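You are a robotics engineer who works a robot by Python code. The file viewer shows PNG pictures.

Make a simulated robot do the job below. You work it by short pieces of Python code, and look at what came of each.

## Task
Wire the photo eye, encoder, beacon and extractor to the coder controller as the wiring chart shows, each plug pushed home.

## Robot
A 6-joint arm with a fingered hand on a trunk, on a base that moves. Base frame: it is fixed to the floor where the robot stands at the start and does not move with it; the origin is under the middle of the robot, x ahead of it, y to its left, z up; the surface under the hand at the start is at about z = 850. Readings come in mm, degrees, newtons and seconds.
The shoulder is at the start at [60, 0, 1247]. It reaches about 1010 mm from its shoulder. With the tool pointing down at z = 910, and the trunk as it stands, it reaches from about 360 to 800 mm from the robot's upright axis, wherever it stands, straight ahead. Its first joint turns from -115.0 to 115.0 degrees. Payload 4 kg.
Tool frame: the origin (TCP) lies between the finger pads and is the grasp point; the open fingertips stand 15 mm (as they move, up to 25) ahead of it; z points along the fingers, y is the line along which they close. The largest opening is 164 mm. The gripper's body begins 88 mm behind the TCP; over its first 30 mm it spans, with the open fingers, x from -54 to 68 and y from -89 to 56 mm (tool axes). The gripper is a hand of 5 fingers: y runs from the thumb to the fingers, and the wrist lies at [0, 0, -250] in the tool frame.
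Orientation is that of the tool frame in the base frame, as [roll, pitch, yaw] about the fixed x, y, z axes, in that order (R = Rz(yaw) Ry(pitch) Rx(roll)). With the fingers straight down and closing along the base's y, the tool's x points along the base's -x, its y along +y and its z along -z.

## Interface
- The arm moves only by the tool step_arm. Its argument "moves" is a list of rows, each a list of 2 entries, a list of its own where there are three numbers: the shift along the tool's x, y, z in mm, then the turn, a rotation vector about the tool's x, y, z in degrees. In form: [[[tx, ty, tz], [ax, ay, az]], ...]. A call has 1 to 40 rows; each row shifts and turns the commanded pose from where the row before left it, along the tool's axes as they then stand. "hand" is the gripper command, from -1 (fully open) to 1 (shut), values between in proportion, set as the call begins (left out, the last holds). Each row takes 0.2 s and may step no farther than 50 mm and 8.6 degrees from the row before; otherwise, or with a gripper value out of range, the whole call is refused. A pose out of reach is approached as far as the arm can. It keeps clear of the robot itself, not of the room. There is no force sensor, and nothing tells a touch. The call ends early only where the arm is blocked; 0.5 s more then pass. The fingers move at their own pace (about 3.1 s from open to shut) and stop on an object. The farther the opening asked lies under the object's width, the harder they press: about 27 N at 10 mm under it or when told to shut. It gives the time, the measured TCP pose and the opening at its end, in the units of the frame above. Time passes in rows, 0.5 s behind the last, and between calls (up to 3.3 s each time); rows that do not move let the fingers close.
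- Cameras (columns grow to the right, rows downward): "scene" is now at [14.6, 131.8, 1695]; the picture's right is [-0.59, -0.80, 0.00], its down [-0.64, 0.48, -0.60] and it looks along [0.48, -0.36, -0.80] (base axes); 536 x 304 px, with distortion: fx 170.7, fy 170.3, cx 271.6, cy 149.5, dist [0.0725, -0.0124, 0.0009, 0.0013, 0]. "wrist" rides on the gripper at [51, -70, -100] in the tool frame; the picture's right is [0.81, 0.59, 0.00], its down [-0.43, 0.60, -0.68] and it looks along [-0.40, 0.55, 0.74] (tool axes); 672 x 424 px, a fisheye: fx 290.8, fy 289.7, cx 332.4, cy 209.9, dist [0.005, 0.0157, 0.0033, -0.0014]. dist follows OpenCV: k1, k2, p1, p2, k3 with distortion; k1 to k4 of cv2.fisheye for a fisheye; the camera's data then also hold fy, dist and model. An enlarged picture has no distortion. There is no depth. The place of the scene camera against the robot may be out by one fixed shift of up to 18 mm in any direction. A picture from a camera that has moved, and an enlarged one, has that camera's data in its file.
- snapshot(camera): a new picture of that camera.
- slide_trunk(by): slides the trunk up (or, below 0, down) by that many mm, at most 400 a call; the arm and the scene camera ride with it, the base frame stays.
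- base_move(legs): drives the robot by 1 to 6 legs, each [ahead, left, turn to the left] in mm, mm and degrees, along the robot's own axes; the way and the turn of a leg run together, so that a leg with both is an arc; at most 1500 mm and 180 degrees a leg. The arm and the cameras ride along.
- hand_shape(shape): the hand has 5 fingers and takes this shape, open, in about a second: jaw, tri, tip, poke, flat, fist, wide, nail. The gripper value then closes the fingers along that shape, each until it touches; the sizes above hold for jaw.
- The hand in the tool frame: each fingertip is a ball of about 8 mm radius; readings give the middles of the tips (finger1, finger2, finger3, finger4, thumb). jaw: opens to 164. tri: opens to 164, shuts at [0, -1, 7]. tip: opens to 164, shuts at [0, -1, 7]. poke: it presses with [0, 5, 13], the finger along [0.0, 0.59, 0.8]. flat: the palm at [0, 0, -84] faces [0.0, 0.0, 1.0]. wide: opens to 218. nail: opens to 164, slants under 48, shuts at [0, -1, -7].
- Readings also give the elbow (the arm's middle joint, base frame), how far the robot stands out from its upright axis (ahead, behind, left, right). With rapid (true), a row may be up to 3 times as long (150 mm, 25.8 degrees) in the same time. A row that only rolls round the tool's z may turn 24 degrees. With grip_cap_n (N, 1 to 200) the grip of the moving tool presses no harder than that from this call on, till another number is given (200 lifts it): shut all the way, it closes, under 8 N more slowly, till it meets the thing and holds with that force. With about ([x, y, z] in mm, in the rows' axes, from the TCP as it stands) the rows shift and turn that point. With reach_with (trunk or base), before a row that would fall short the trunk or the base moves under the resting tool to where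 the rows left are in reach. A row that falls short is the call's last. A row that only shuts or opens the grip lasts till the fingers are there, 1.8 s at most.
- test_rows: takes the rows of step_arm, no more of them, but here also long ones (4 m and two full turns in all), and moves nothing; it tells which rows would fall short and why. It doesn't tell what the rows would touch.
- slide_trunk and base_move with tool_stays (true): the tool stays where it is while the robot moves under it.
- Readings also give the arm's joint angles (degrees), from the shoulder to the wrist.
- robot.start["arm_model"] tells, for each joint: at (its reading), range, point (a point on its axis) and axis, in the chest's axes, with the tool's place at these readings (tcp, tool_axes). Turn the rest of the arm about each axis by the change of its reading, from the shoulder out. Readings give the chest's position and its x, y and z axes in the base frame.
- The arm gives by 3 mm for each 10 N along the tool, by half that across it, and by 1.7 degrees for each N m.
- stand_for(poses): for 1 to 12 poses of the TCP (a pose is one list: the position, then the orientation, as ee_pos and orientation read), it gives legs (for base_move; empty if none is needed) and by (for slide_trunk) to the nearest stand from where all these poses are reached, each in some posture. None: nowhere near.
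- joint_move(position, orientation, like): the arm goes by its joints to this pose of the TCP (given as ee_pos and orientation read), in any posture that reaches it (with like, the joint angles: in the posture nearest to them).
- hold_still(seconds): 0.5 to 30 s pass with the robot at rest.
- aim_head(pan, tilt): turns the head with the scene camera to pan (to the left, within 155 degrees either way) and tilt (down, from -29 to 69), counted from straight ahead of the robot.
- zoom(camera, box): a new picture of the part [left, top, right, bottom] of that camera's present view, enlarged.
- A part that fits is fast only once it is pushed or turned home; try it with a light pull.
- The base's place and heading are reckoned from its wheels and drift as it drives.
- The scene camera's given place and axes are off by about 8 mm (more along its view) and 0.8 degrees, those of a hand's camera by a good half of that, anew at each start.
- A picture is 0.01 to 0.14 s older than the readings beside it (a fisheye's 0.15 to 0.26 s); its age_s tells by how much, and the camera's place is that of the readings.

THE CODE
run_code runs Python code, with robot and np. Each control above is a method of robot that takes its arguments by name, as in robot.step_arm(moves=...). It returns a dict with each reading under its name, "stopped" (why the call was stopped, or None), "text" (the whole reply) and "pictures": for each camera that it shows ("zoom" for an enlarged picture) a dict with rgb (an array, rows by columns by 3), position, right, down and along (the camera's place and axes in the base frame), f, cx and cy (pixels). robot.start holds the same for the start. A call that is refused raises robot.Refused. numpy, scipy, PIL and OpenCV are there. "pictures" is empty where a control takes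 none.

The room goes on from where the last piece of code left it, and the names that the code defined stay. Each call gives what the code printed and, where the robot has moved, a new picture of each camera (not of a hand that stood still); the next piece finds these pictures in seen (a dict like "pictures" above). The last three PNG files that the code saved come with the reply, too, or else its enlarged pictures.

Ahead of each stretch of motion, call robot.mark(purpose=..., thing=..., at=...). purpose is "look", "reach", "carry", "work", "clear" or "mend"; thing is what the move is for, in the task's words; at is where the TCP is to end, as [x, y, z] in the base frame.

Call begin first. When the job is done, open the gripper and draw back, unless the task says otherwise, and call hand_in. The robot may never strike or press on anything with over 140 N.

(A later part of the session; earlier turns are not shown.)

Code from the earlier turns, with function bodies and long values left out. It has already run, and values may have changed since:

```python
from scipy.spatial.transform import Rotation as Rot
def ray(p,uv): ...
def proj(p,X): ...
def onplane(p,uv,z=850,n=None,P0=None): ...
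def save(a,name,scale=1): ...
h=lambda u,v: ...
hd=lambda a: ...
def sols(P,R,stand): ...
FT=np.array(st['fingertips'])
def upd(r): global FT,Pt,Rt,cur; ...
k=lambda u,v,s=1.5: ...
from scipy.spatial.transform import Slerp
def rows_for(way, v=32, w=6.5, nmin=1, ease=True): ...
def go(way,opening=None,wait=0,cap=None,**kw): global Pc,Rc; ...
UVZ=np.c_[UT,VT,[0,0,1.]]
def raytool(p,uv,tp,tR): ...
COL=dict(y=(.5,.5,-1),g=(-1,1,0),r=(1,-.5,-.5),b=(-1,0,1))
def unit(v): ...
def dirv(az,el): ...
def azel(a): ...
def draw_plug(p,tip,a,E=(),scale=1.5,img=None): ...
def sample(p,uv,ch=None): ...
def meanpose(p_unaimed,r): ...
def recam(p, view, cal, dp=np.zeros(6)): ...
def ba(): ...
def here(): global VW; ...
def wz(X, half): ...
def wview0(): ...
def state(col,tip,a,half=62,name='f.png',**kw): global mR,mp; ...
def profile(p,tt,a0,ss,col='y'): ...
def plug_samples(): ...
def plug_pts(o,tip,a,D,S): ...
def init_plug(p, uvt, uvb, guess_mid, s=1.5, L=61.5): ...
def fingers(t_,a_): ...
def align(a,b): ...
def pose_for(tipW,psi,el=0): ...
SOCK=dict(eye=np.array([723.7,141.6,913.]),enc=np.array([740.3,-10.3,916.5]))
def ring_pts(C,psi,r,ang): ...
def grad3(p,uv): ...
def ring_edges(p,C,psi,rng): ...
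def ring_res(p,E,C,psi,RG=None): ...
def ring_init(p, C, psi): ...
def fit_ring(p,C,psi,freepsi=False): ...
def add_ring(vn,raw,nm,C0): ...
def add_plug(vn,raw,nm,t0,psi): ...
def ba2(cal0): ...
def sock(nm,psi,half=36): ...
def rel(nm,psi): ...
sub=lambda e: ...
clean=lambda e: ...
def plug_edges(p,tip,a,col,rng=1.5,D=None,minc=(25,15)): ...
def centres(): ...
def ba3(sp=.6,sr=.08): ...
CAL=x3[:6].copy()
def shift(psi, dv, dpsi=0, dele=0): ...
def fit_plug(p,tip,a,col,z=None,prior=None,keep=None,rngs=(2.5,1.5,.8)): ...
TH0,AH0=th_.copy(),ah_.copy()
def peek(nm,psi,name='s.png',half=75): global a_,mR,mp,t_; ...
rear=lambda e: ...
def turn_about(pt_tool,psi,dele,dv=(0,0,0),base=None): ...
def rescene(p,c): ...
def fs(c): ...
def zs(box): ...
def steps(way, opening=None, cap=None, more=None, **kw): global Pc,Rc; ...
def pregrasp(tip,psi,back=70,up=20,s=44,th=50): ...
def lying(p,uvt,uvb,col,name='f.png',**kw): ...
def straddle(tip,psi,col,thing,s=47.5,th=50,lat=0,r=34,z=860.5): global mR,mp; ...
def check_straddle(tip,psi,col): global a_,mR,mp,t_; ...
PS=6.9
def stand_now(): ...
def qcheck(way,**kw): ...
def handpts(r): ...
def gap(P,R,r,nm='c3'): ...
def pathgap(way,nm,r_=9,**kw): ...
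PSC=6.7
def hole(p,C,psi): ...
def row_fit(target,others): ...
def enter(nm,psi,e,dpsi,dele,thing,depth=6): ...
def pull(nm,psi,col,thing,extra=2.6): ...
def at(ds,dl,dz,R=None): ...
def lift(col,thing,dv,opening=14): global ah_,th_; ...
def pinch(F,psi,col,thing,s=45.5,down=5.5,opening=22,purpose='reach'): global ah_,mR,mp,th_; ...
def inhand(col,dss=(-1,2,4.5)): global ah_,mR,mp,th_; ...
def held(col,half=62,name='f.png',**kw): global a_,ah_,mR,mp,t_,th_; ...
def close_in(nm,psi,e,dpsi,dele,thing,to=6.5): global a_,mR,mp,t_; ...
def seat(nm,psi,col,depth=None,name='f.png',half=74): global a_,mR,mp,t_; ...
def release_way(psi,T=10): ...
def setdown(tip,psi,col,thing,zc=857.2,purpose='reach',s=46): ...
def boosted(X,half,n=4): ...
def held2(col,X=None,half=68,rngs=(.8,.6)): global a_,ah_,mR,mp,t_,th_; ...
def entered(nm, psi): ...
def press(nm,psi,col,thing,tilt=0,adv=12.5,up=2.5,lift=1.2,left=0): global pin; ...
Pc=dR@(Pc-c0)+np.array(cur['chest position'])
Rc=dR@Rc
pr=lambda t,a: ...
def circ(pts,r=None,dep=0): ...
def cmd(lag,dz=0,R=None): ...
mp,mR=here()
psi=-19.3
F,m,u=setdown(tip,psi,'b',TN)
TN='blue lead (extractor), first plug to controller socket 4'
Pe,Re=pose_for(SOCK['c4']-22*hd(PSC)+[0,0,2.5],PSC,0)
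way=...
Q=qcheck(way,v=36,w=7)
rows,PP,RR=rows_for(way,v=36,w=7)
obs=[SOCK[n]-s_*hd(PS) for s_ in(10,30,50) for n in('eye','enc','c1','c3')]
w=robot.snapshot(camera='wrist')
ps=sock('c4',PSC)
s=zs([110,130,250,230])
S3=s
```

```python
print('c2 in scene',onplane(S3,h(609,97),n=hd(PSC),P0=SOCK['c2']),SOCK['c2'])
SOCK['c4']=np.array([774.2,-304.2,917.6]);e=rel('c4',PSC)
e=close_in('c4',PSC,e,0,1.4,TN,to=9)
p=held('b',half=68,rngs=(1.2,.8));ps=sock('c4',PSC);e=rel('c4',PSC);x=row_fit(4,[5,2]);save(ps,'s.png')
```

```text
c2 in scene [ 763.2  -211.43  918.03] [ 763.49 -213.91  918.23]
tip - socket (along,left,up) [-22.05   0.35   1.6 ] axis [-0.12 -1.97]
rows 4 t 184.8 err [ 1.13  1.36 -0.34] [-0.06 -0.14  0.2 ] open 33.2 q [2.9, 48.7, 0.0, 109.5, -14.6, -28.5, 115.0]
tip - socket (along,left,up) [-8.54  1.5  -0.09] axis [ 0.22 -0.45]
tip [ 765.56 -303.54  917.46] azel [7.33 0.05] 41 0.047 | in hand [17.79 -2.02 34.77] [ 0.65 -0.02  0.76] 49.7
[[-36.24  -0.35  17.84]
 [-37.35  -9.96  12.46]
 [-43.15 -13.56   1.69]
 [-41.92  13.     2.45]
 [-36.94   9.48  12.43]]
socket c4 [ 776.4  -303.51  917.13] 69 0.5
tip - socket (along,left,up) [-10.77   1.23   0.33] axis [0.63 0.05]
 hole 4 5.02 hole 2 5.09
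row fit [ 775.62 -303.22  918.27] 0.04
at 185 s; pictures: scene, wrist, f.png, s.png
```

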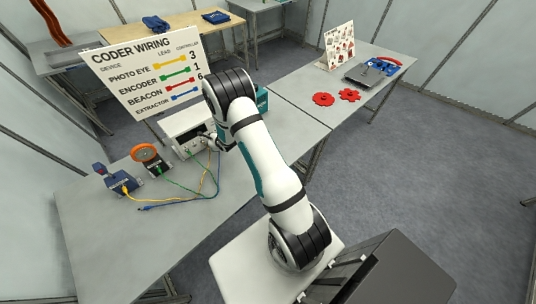

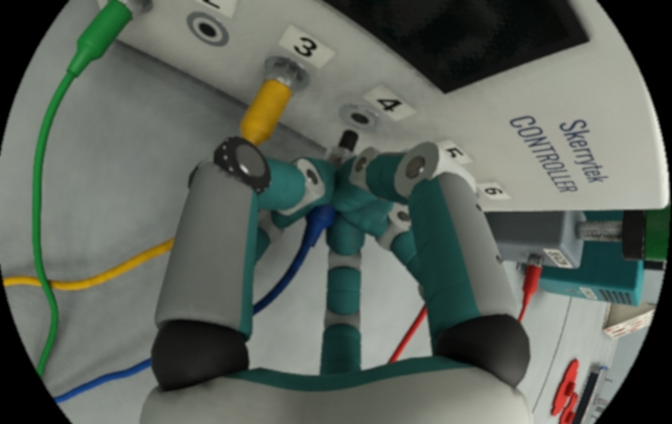

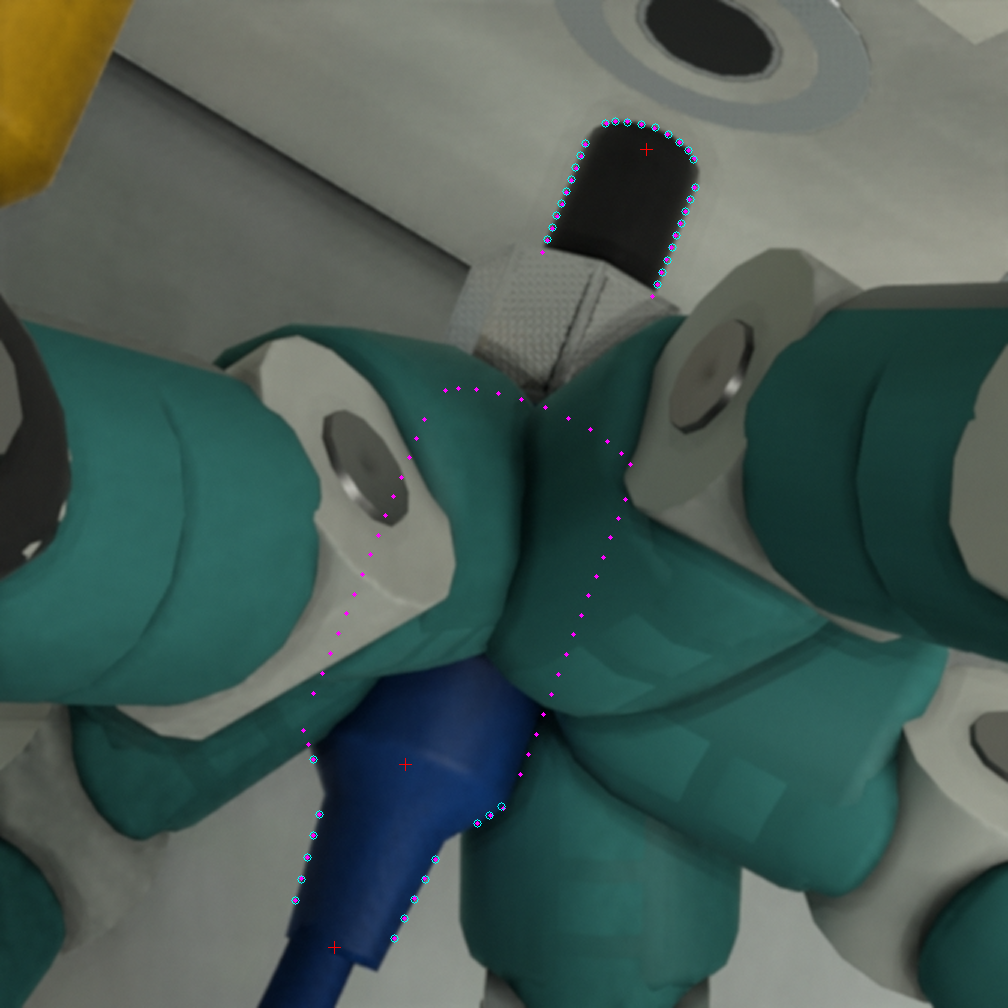

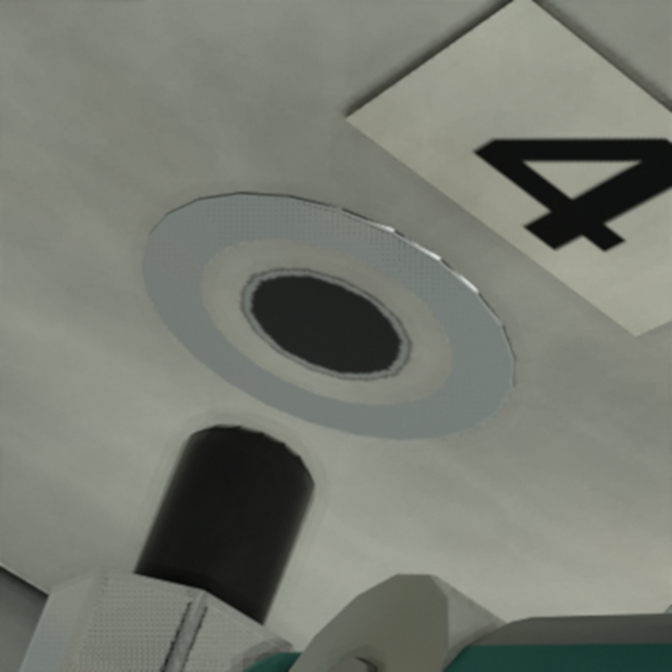

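```python
SOCK['c4']=np.array([775.75,-303.3,918.05]);e=rel('c4',PSC);B_=np.c_[hd(PSC),hd(PSC+90),[0,0,1]]
p=enter('c4',PSC,e+[0,0,-.15],-0.4,0,TN,depth=5.5);print(entered('c4',PSC),(Pc-mp)@B_)
p=boosted(SOCK['c4']-4*hd(PSC),26);save(p,'f.png',1.5)
```

```text
tip - socket (along,left,up) [-10.15   0.95  -0.59] axis [0.63 0.05]
rows 7 t 186.5 err [-1.09  1.31 -1.28] [-0.09 -0.02  0.02] open 33.3 q [2.5, 49.8, 0.0, 106.6, -14.0, -26.6, 115.2]
[[  7.96  -0.88  -4.4 ]
 [  2.35   9.28  -1.6 ]
 [ -8.67  12.43   1.  ]
 [ -7.6  -14.14   1.  ]
 [  3.27 -10.71  -1.6 ]]
tip - socket (along,left,up) [ 4.06  0.08 -0.36] axis [ 0.07 -0.06]
True [ 1.09 -1.41  1.53]
at 186 s; pictures: scene, wrist, s.png, f.png
```

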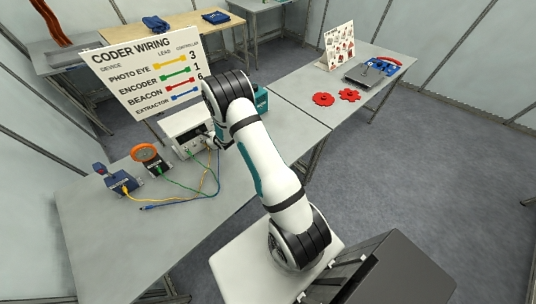

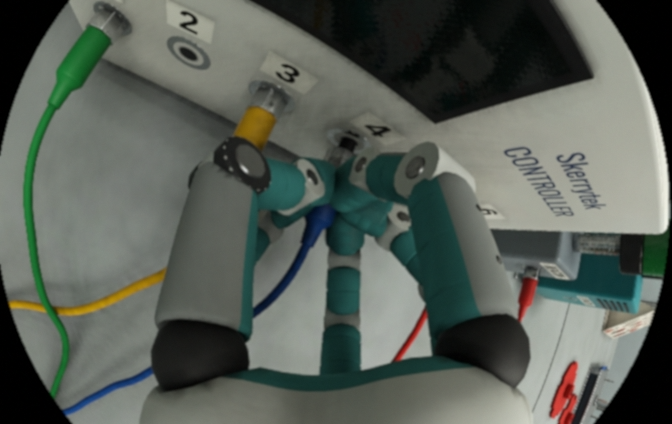

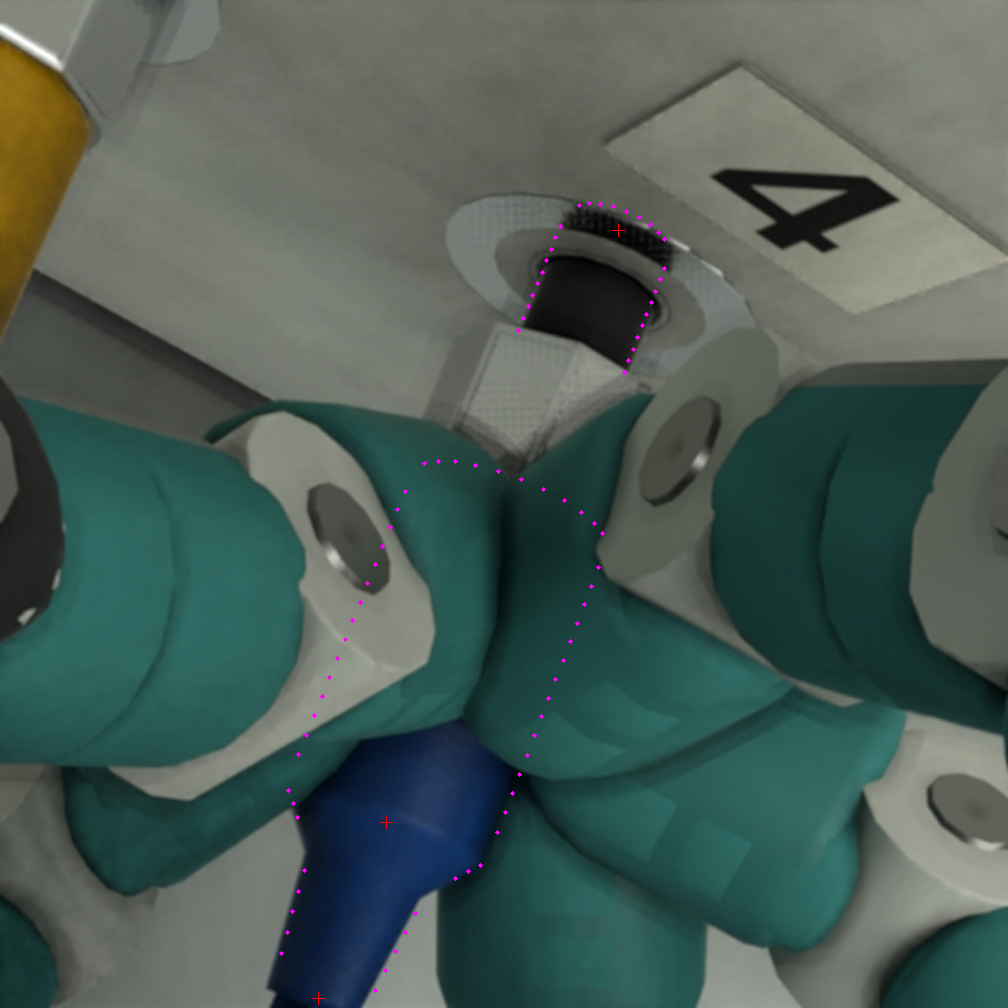

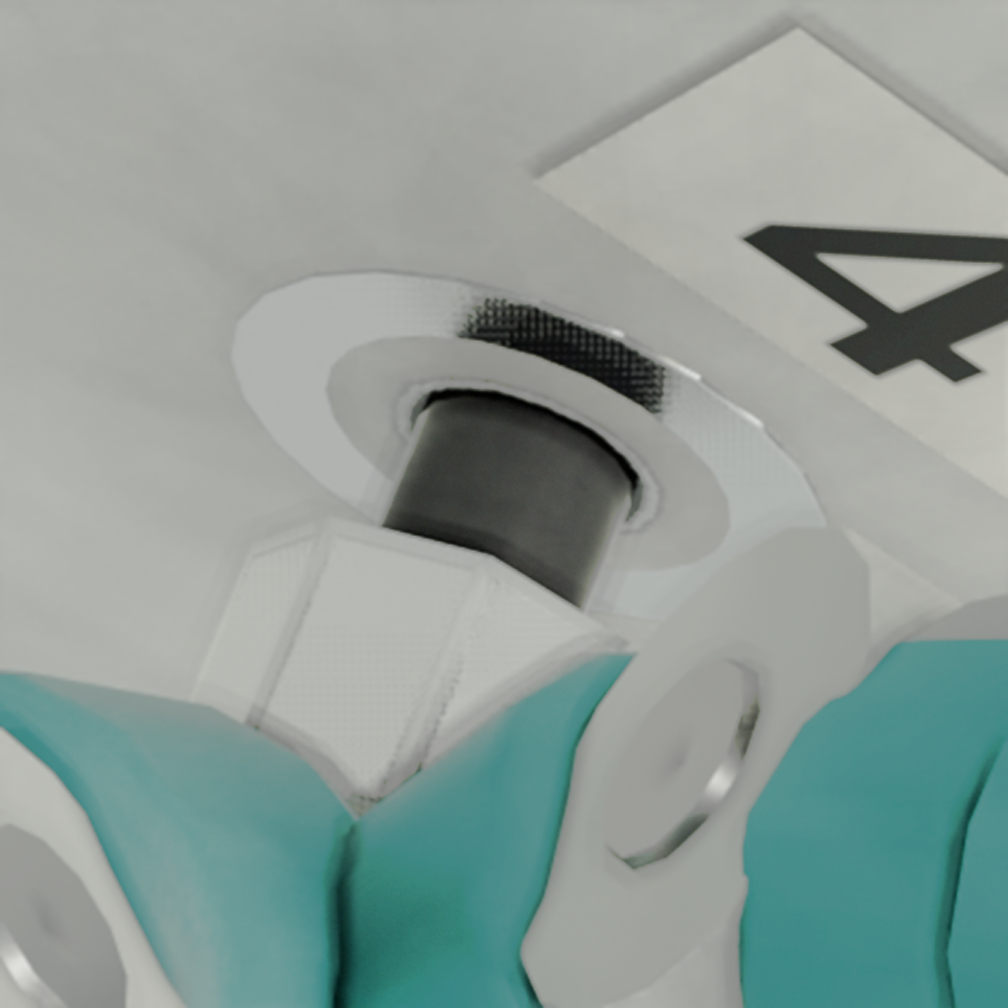

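```python
H,e=press('c4',PSC,'b',TN,up=.6,lift=1.2,adv=14)
p=boosted(SOCK['c4']-4*hd(PSC),26);save(p,'s.png',1.5);print((mp-Pc)@B_)
```

```text
rows 6 t 187.8 err [-6.29  1.17 -2.28] [-0.14  0.64  0.04] open 33.6 q [2.3, 50.4, 0.0, 104.5, -14.5, -24.4, 116.0]
16 0.04 tip - socket (along,left,up) [10.19  1.   -0.51] axis [0.97 0.34]
rigid depth 11.5 lag 7.6
[[-34.62  -0.52  18.96]
 [-36.6  -10.63  12.92]
 [-42.03 -13.6    2.94]
 [-40.36  12.93   3.68]
 [-35.26   9.33  13.57]]
[-7.56  1.63 -2.58]
at 188 s; pictures: scene, wrist, f.png, s.png
```

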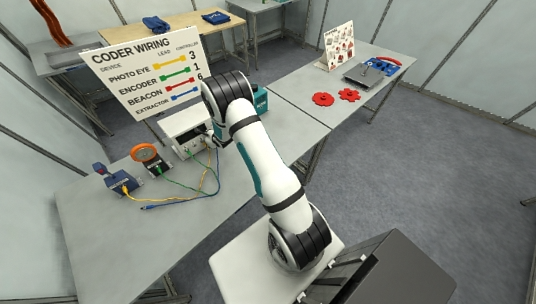

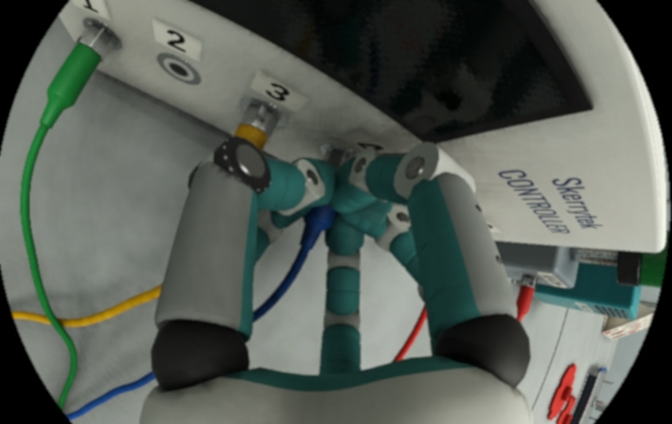

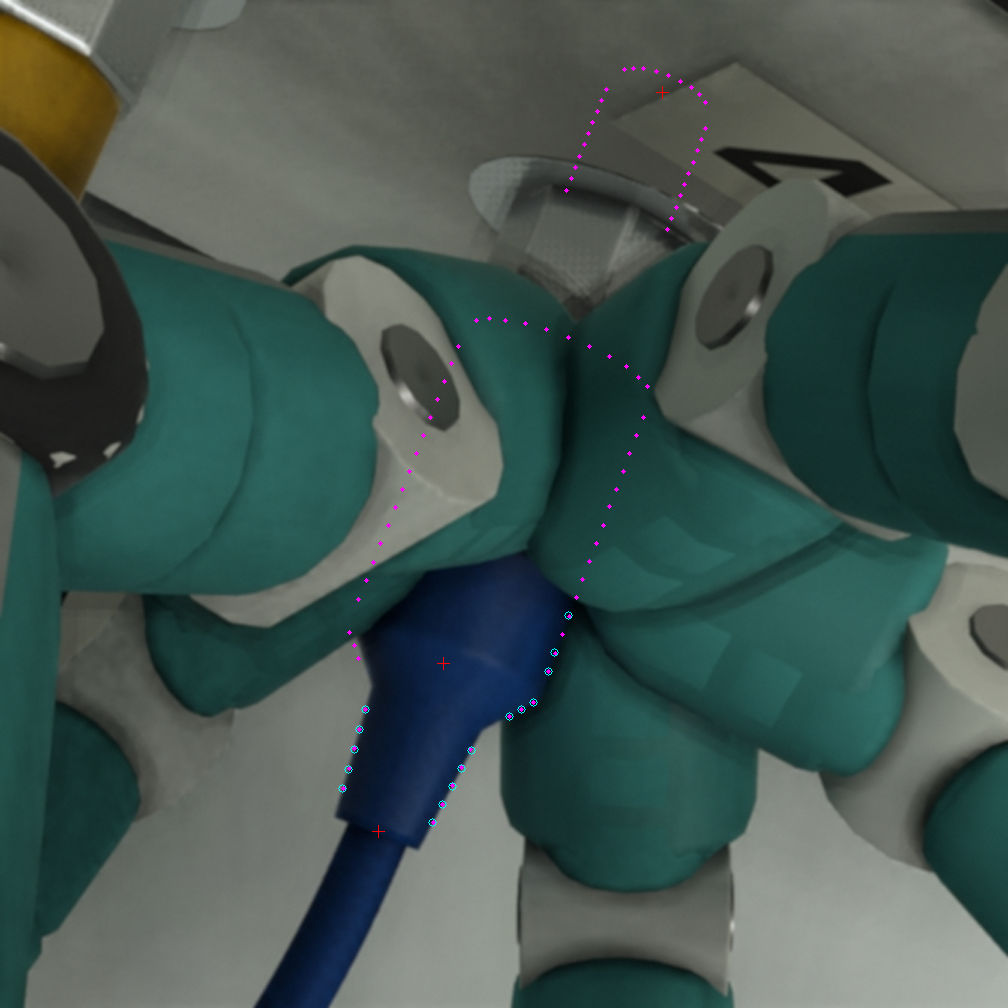

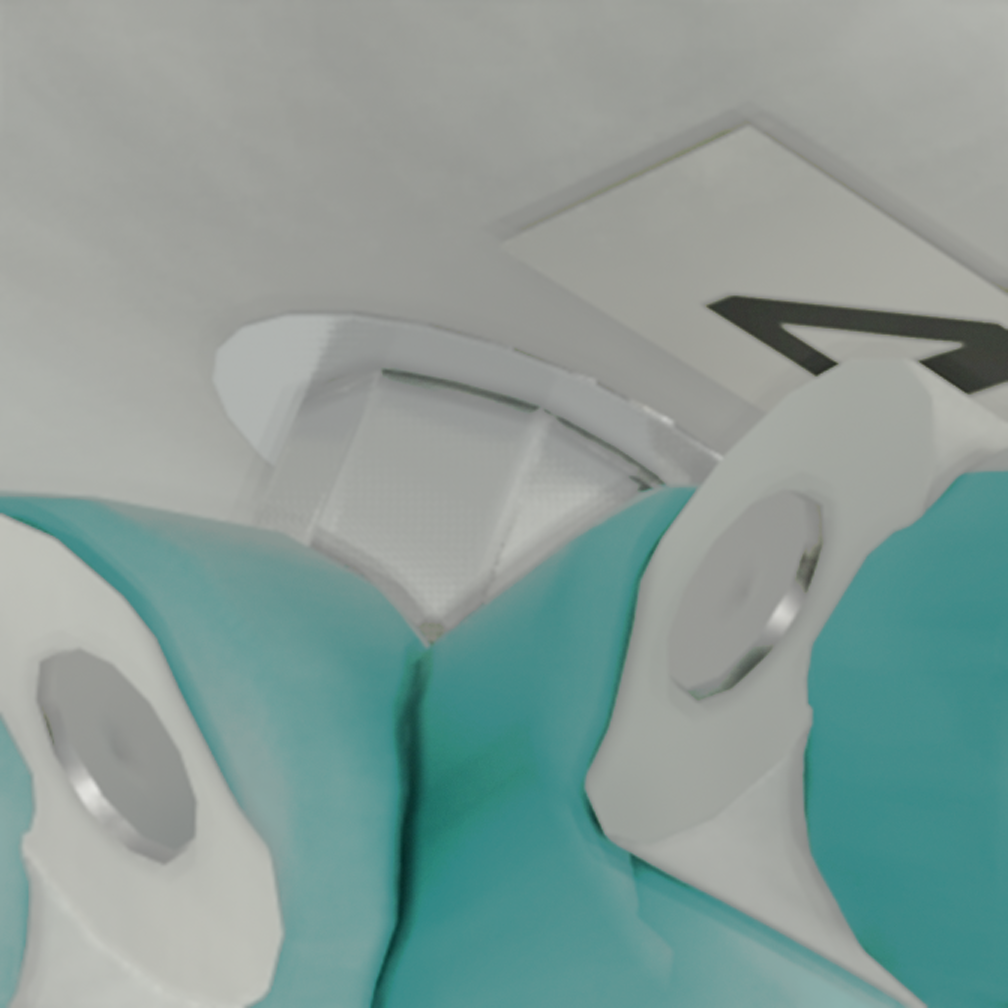

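```python
H,e=pull('c4',PSC,'b',TN+' (light pull)',extra=3.2)
p=boosted(SOCK['c4']-4*hd(PSC),26);save(p,'s.png',1.5);print((mp-Pc)@B_)
```

```text
rows 3 t 188.6 err [ 3.69  2.43 -0.4 ] [-0.03 -0.05 -0.1 ] open 33.2 q [2.4, 50.1, 0.0, 105.5, -14.1, -25.9, 115.5]
17 0.05 tip - socket (along,left,up) [10.35  0.83 -0.57] axis [1.06 0.5 ]
rigid depth 11.2 lag -2.8
[[-35.18  -0.44  19.06]
 [-37.13 -10.55  13.  ]
 [-41.86 -12.71   3.8 ]
 [-40.76  13.01   3.73]
 [-35.76   9.41  13.67]]
[ 2.85  1.45 -0.78]
at 189 s; pictures: scene, wrist, f.png, s.png
```

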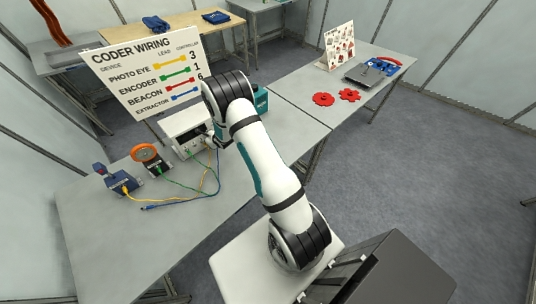

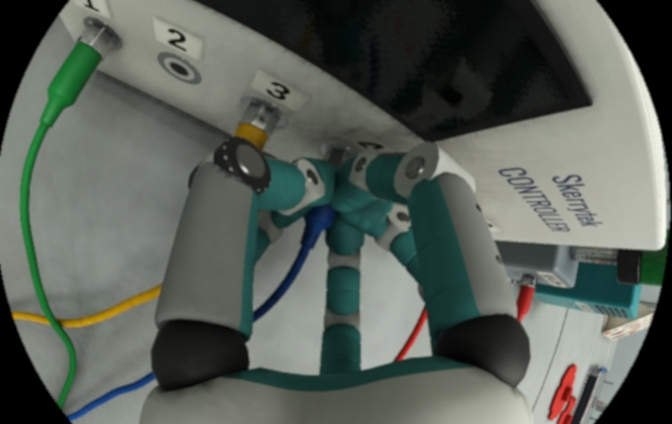

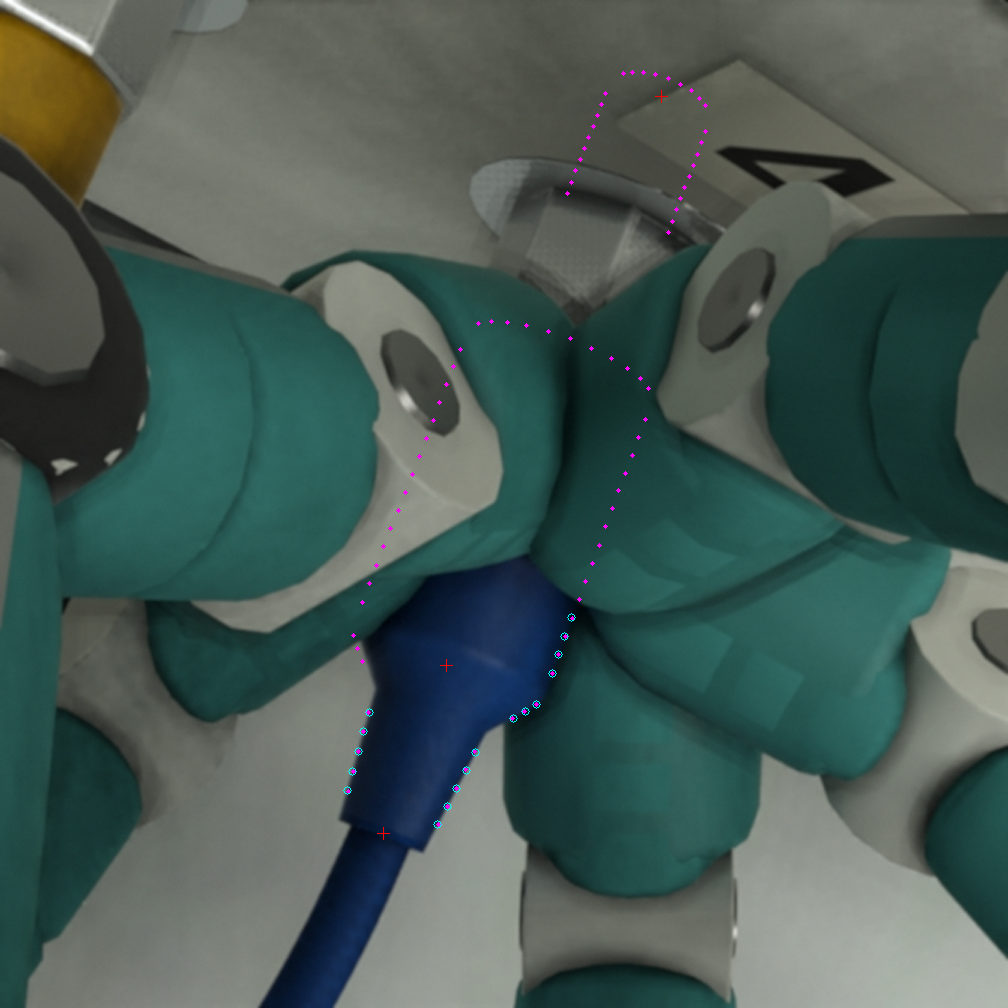

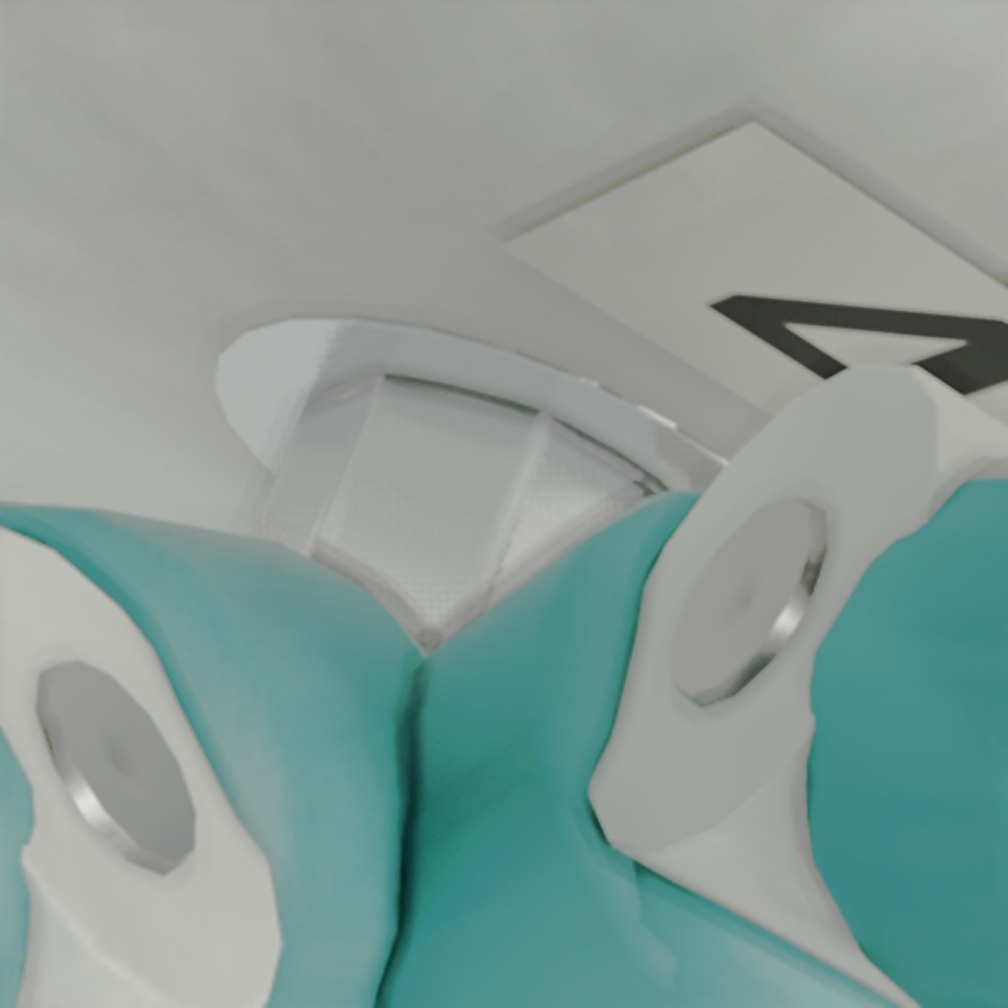

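```python
a=wz(SOCK['c1']-8*hd(PSC)+[1,1,0],22);b=wz(SOCK['c3']-8*hd(PSC)+[1,1,0],26)
save(np.hstack([a['rgb'],b['rgb']]),'a.png',1)
s=zs([125,185,185,225]);save(s,'f.png',2);S4=s
s=zs([165,165,245,215]);save(s,'s.png',2);S5=s
```

```text
at 189 s; pictures: a.png, f.png, s.png
```

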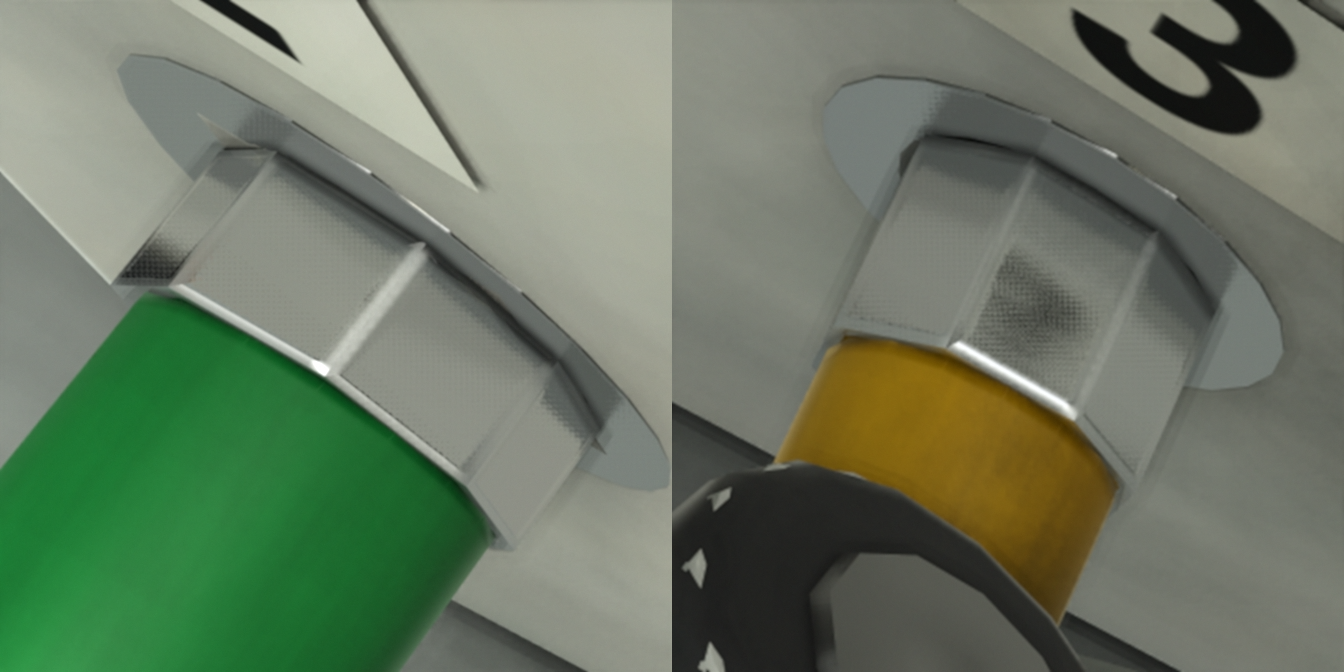

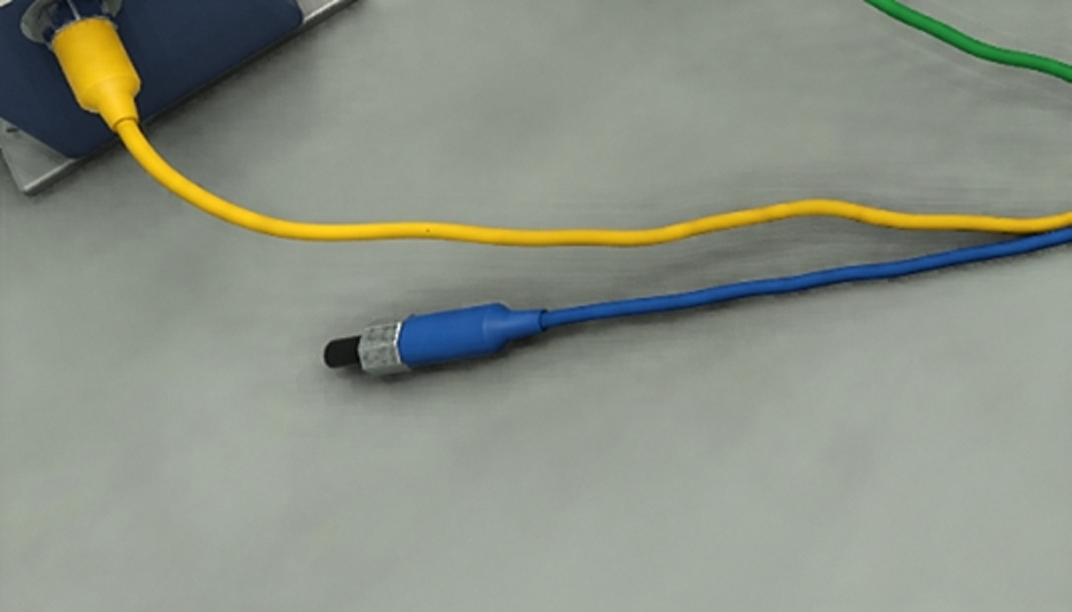

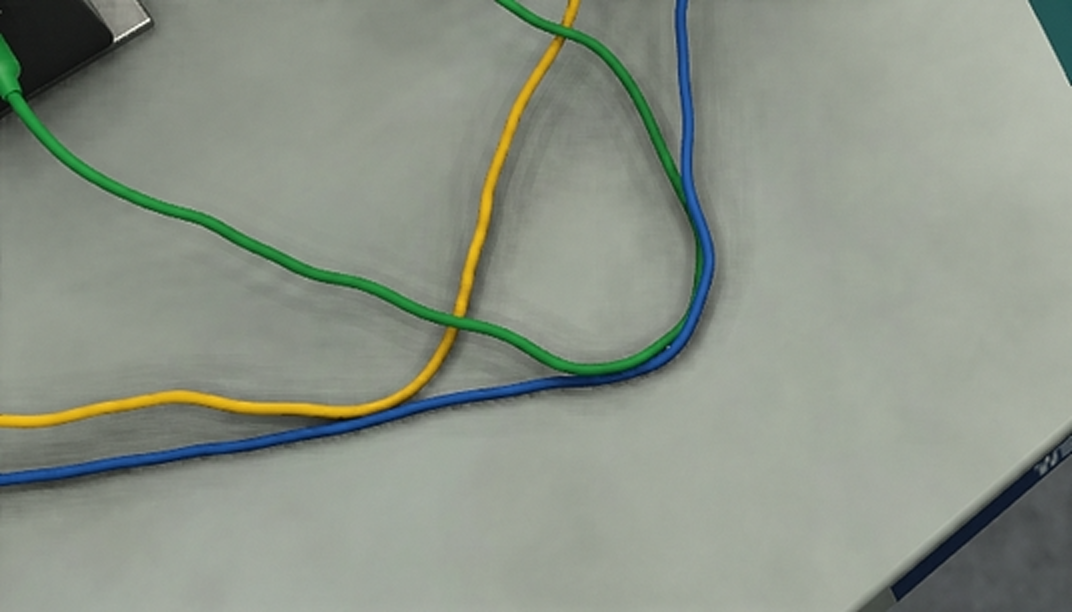

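```python
b2=onplane(S4,h(327,354),857.3);b2t=onplane(S4,h(543,320),857.3);pb2=azel(unit(b2-b2t))[0];print(b2,pb2,np.linalg.norm(b2-b2t))
yuv=[(127,125),(160,172),(220,208),(290,231),(400,231),(520,238),(640,238),(730,221),(820,207),(900,220),(1030,226)]
for z in(853,875,900):
    Y=np.array([onplane(S4,h(*q),z) for q in yuv]);print(z,((Y-b2)@np.c_[hd(pb2),hd(pb2+90)]).round().tolist())
Pg,Rg=pregrasp(b2,pb2,back=0,up=-4,s=46)
for dy,dz in[(0,0),(0,80),(150,0),(300,0),(150,80)]:
    st=np.array(stand_now())+[0,dy,dz,0];print(dy,dz,[q.round().tolist() for q in sols(Pg,Rg,st)])
Pe,Re=pose_for(SOCK['ext']+12*hd(PS),PS,0)
print('ext')
for dx,dy,dz in[(0,0,0),(0,0,60),(0,0,120),(0,-120,0),(0,-240,0),(20,-300,0)]:
    st=np.array(stand_now())+[dx,dy,dz,0];print(dx,dy,dz,[q.round().tolist() for q in sols(Pe,Re,st)])
print([ (j['range']) for j in robot.start['arm_model']['joints']] if 'joints' in robot.start['arm_model'] else robot.start['arm_model'])
```

```text
[604.03 121.31 857.3 ] 63.419588130686066 63.08630844335728
853 [[86.0, -93.0], [71.0, -74.0], [49.0, -58.0], [25.0, -46.0], [-10.0, -40.0], [-48.0, -31.0], [-85.0, -25.0], [-113.0, -26.0], [-140.0, -26.0], [-166.0, -17.0], [-207.0, -8.0]]
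875 [[70.0, -80.0], [55.0, -62.0], [33.0, -46.0], [10.0, -35.0], [-24.0, -29.0], [-61.0, -20.0], [-97.0, -14.0], [-124.0, -15.0], [-151.0, -15.0], [-176.0, -7.0], [-216.0, 2.0]]
900 [[51.0, -66.0], [37.0, -48.0], [16.0, -33.0], [-7.0, -22.0], [-39.0, -16.0], [-75.0, -8.0], [-111.0, -2.0], [-136.0, -3.0], [-162.0, -3.0], [-187.0, 5.0], [-226.0, 14.0]]
0 0 [[-27.0, 57.0, 0.0, 103.0, -53.0, -35.0, 129.0], [-27.0, 57.0, 0.0, 103.0, 127.0, 35.0, -51.0]]
0 80 [[-27.0, 68.0, 0.0, 95.0, -48.0, -38.0, 124.0], [-27.0, 68.0, 0.0, 95.0, 132.0, 38.0, -56.0]]
150 0 [[-9.0, 54.0, 0.0, 112.0, -66.0, -43.0, 126.0], [-9.0, 54.0, 0.0, 112.0, 114.0, 43.0, -54.0]]
300 0 [[10.0, 54.0, 0.0, 111.0, -86.0, -47.0, 128.0], [10.0, 54.0, 0.0, 112.0, 94.0, 47.0, -52.0]]
150 80 [[-9.0, 66.0, 0.0, 104.0, -62.0, -45.0, 120.0], [-9.0, 66.0, 0.0, 104.0, 118.0, 45.0, -60.0]]
ext
0 0 0 [[38.0, 74.0, 0.0, 53.0, -109.0, -34.0, -172.0], [38.0, 74.0, 0.0, 53.0, 72.0, 34.0, 8.0]]
0 0 60 [[38.0, 83.0, 0.0, 46.0, 73.0, 33.0, 6.0]]
0 0 120 [[38.0, 94.0, 0.0, 33.0, -109.0, -34.0, -171.0], [38.0, 94.0, 0.0, 33.0, 71.0, 34.0, 8.0]]
0 -120 0 [[29.0, 64.0, 0.0, 76.0, -84.0, -26.0, 167.0], [29.0, 64.0, 0.0, 76.0, 96.0, 26.0, -14.0]]
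0 -240 0 [[19.0, 58.0, 0.0, 88.0, 124.0, 23.0, -34.0], [19.0, 58.0, 0.0, 88.0, -56.0, -23.0, 146.0]]
20 -300 0 [[14.0, 54.0, 0.0, 96.0, 141.0, 24.0, -48.0], [14.0, 54.0, 0.0, 96.0, -39.0, -24.0, 132.0]]
{'at': [25.81, 3.56, 0.0, 99.55, -0.01, 76.88, -115.82], 'range': [[-112.0, 112.0], [-18.0, 155.0], [0.0, 0.0], [2.0, 147.0], [-164.0, 164.0], [-81.0, 81.0], [-172.0, 172.0]], 'point': [[59.0, -0.3, -99.6], [58.9, -0.3, 0.4], [64.8, -3.2, 106.0], [113.4, -26.9, 350.1], [234.7, -85.6, 358.8], [475.8, -202.1, 296.6], [475.9, -202.1, 226.6]], 'axis': [[0.0008, 0.0002, -1.0], [0.4355, 0.9002, 0.0006], [0.0, 0.0, 0.0], [0.4355, 0.9002, 0.0006], [0.8769, -0.424, -0.2263], [0.4354, 0.9002, 0.0005], [0.0008, 0.0001, -1.0]], 'slides': [False, False, False, False, False, False, False], 'tcp': [476.0, -202.1, 46.5], 'tool_axes': [[-1.0, -0.0001, -0.0008], [-0.0001, 1.0, 0.0001], [0.0008, 0.0001, -1.0]]}
at 189 s; pictures: none, as the robot has not moved
```

```python
way=release_way(PSC)
way=[(P+B_@np.array([0,dl,0]),R) for (P,R),dl in zip(way,[0,-.5,-1.5,-2,0,4])]
robot.mark(purpose='clear',thing='blue lead (extractor), plug in controller socket 4',at=way[-1][0].tolist());steps(way,opening=52)
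mp,mR=here();p=wz(SOCK['c4']-15*hd(PSC),40);save(p,'s.png',1.5)
w=recam(robot.snapshot(camera='wrist')['pictures']['wrist'],VW,CAL);print(proj(w,b2),proj(w,onplane(S4,h(640,238),875)))
```

```text
rows 6 t 190.3 err [ 0.36  1.08 -1.38] [-0.03 -0.37 -0.09] open 51.2 q [3.4, 39.4, 0.0, 120.2, -13.2, -34.1, 113.6]
[[-103.91   72.34]] [[-98.11 134.07]]
at 190 s; pictures: scene, wrist, s.png
```

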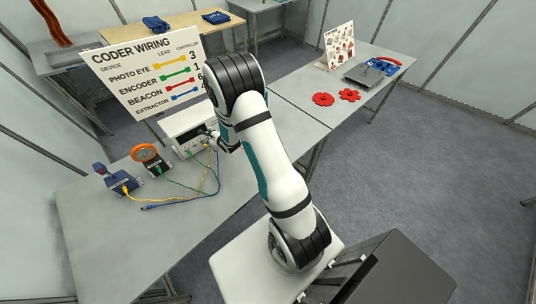

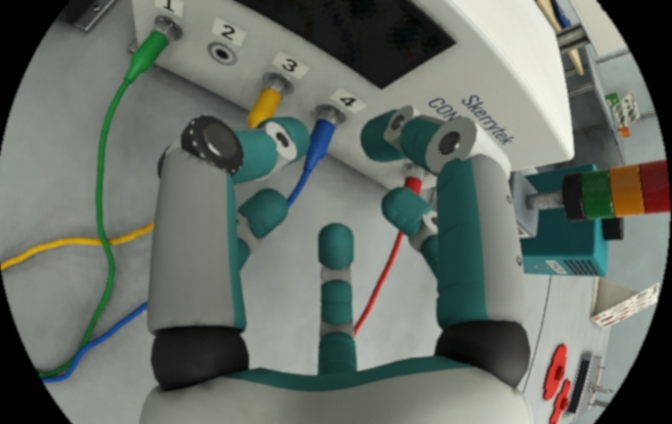

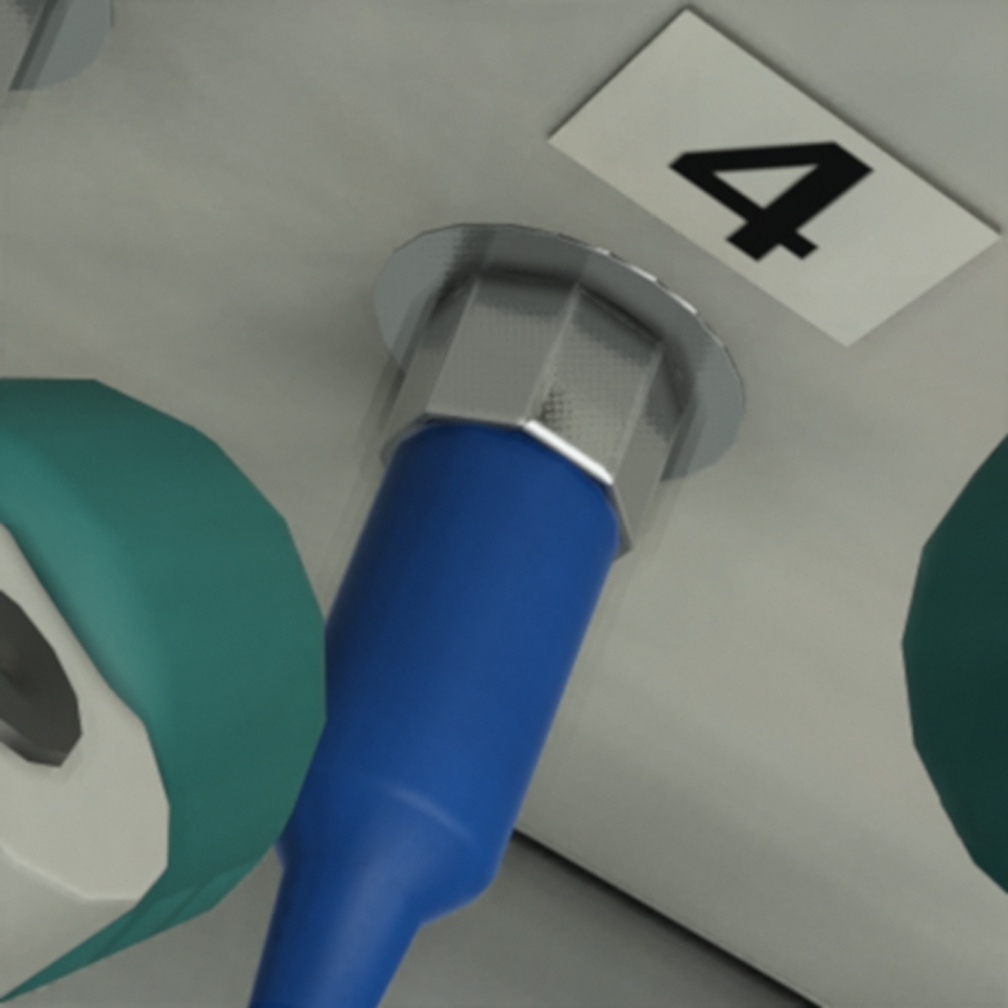

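```python
TN='blue lead (extractor), second plug'
Pa,Ra=pregrasp(b2,pb2,back=40,up=36,s=46);print(Pc,Pa)
sl=Slerp([0,1],Rot.from_matrix([Rc,Ra]))
way=[(np.array([640,-190,1000.]),sl(.4).as_matrix()),(np.array([572,-20,985.]),sl(.92).as_matrix()),(Pa,Ra)]
Q=qcheck(way,v=44,w=7.8);print(Q[-1],len(Q));pathgap(way,'c3',r_=34,v=44,w=7.8)
rows,PP,RR=rows_for(way,v=44,w=7.8)
obs=[SOCK[n]-s_*hd(PS) for s_ in(10,30,50,75) for n in('eye','enc','c1','c3')]
print(min(np.linalg.norm(P+R@x-o)-rad for P,R in zip(PP,RR) for x,rad in handpts(34) for o in obs),min((P+R@x)[2]-rad for P,R in zip(PP,RR) for x,rad in handpts(34)))
robot.mark(purpose='reach',thing=TN,at=Pa.tolist());go(way,v=44,w=7.8,wait=1)
mp,mR=here();p=wz(b2-50*hd(pb2)+[0,0,8],110);save(p,'s.png',1.5);WY=p
t,a,E,sd=fit_plug(wz(b2-30*hd(pb2),50),b2,hd(pb2),'b',prior=pr);print(t,azel(a),len(E),sd)
```

```text
[ 694.04 -311.48  982.38] [575.25  63.78 948.28]
q min [-25.  33. 112. -60. -37. 115.] max [  3.  46. 127. -16. -34. 133.] step [4. 3. 4. 7. 1. 3.]
[-24.71  45.6    0.   111.68 -57.88 -34.56 133.32] 12
least gap to the face 49.4
37.42117460995477 913.2110617602808
rows 13 t 193.1 err [-1.65  3.12 -0.28] [-0.11  0.13 -0.22] open 51.2 q [-25.1, 45.1, 0.0, 112.1, -57.3, -34.4, 133.3]
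[604.22 120.66 855.89] (np.float64(63.243108935145464), np.float64(-0.9657400630827895)) 67 0.07714825270476823
at 193 s; pictures: scene, wrist, s.png
```

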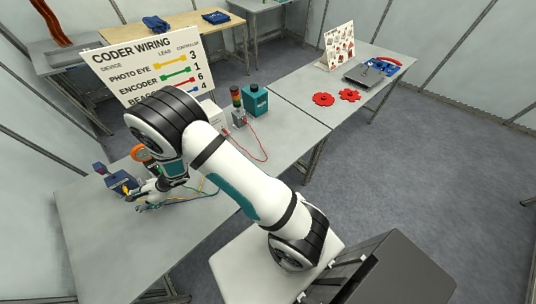

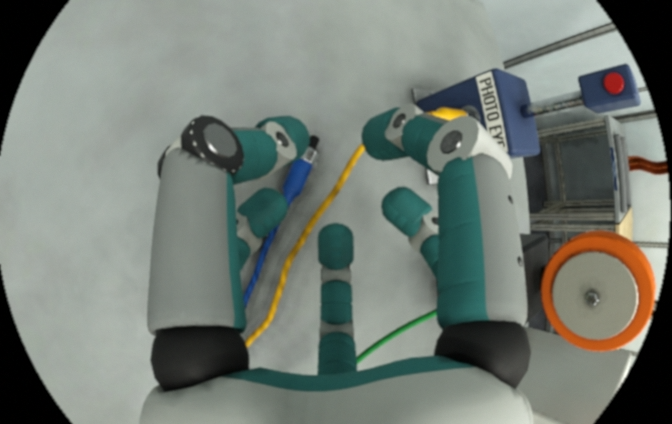

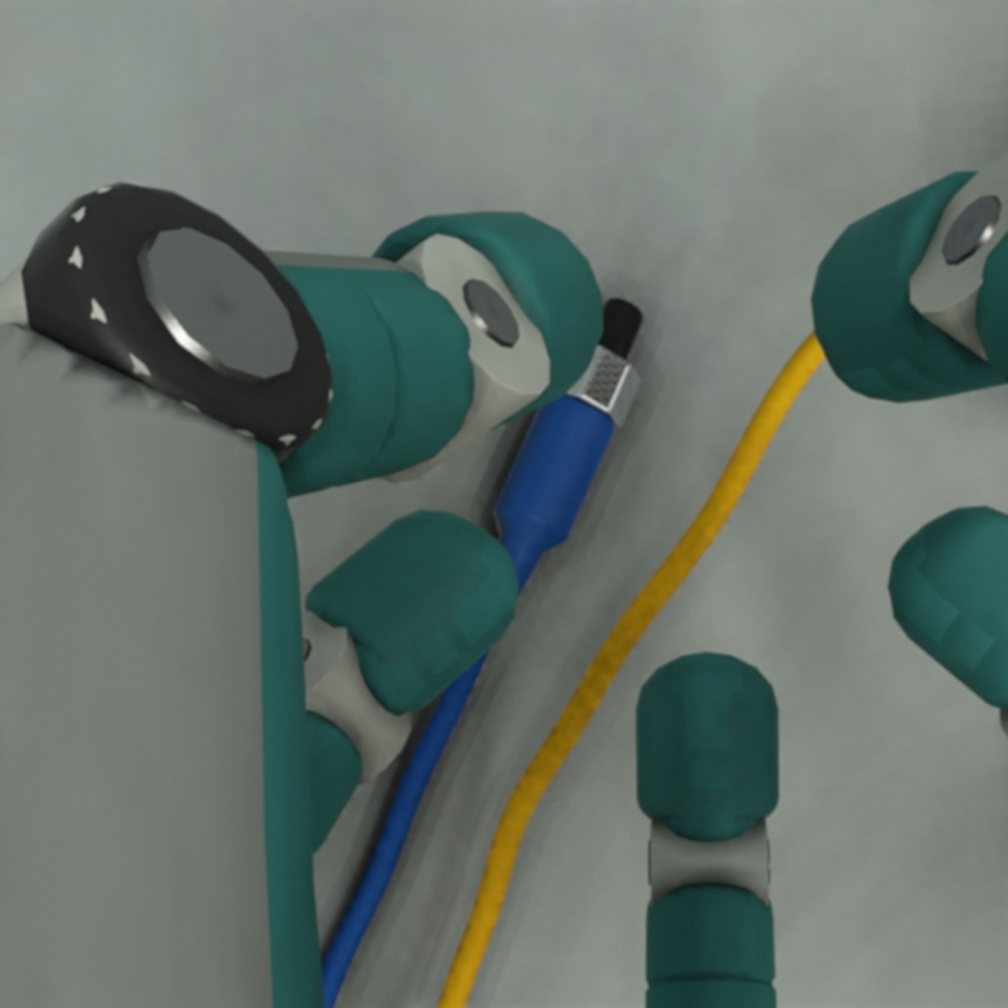

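```python
def widths(p,poly,col):
    out=[];poly=np.array([k(*q) for q in poly])
    for a,b in zip(poly[:-1],poly[1:]):
        tdir=unit(b-a);n=np.array([-tdir[1],tdir[0]]);ws=[];cs=[]
        for f in np.linspace(.15,.85,7):
            c=a+(b-a)*f;t=np.arange(-22,22,.1);uv=c+t[:,None]*n;I=sample(p,uv,COL[col]);lo=np.percentile(I,10);hi=np.percentile(I,90);m=np.where(I>(lo+hi)/2)[0]
            d1=ray(p,uv[m[0]])[1];d2=ray(p,uv[m[-1]])[1];ws.append(np.linalg.norm(d1-d2));cs.append(unit(d1+d2))
        out.append((np.median(ws),cs[3]))
    return out
o=WY['position'];Bb=np.c_[hd(pb2),hd(pb2+90),[0,0,1]];print('cam',(o-b2)@Bb)
for wd,d in widths(WY,[(452,705),(412,790),(385,870),(345,960)],'b'):
    L=(852.3-o[2])/d[2];print('blue dia',round(wd*L,2),((o+d*L-b2)@Bb).round())
yw=[(812,352),(770,412),(722,505),(670,575),(612,652),(565,735),(520,810),(492,900),(455,1000)]
W=widths(WY,yw,'y')
for dia in(4.8,5.0,5.3): print(dia,[((o+d*dia/wd-b2)@Bb).round().tolist() for wd,d in W])
Yp=np.array([k(*q) for q in yw]);out=[]
for q in yuv[3:9]:
    best=[]
    for z in np.arange(850,925,1.):
        u=proj(WY,onplane(S4,h(*q),z))[0];dd=min(np.linalg.norm(u-(a+(b-a)*np.clip((u-a)@(b-a)/((b-a)@(b-a)),0,1))) for a,b in zip(Yp[:-1],Yp[1:]));best.append((dd,z))
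    dd,z=min(best);out.append(((onplane(S4,h(*q),z)-b2)@Bb).round().tolist()+[round(dd,1)])
print(out)
```

```text
cam [-95.48  55.82 209.24]
blue dia 4.72 [-95.  -1.  -5.]
blue dia 4.63 [-111.   -1.   -5.]
blue dia 4.56 [-127.   -2.   -5.]
4.8 [[-7.0, -29.0, 24.0], [-24.0, -28.0, 20.0], [-40.0, -29.0, 11.0], [-57.0, -25.0, 9.0], [-75.0, -23.0, 4.0], [-92.0, -22.0, -1.0], [-108.0, -22.0, -3.0], [-128.0, -26.0, -9.0]]
5.0 [[-3.0, -32.0, 16.0], [-21.0, -31.0, 13.0], [-37.0, -32.0, 3.0], [-55.0, -28.0, 0.0], [-74.0, -26.0, -5.0], [-91.0, -25.0, -10.0], [-109.0, -25.0, -12.0], [-129.0, -29.0, -18.0]]
5.3 [[2.0, -38.0, 5.0], [-16.0, -36.0, 1.0], [-34.0, -37.0, -9.0], [-53.0, -33.0, -12.0], [-72.0, -31.0, -18.0], [-91.0, -30.0, -23.0], [-110.0, -30.0, -25.0], [-131.0, -34.0, -31.0]]
[[-16.0, -15.0, 57.0, np.float64(2.2)], [-24.0, -29.0, 18.0, np.float64(0.0)], [-69.0, -13.0, 32.0, np.float64(0.0)], [-89.0, -22.0, 2.0, np.float64(0.0)], [-120.0, -19.0, 10.0, np.float64(0.1)], [-139.0, -27.0, -7.0, np.float64(7.4)]]
at 193 s; pictures: none, as the robot has not moved
```

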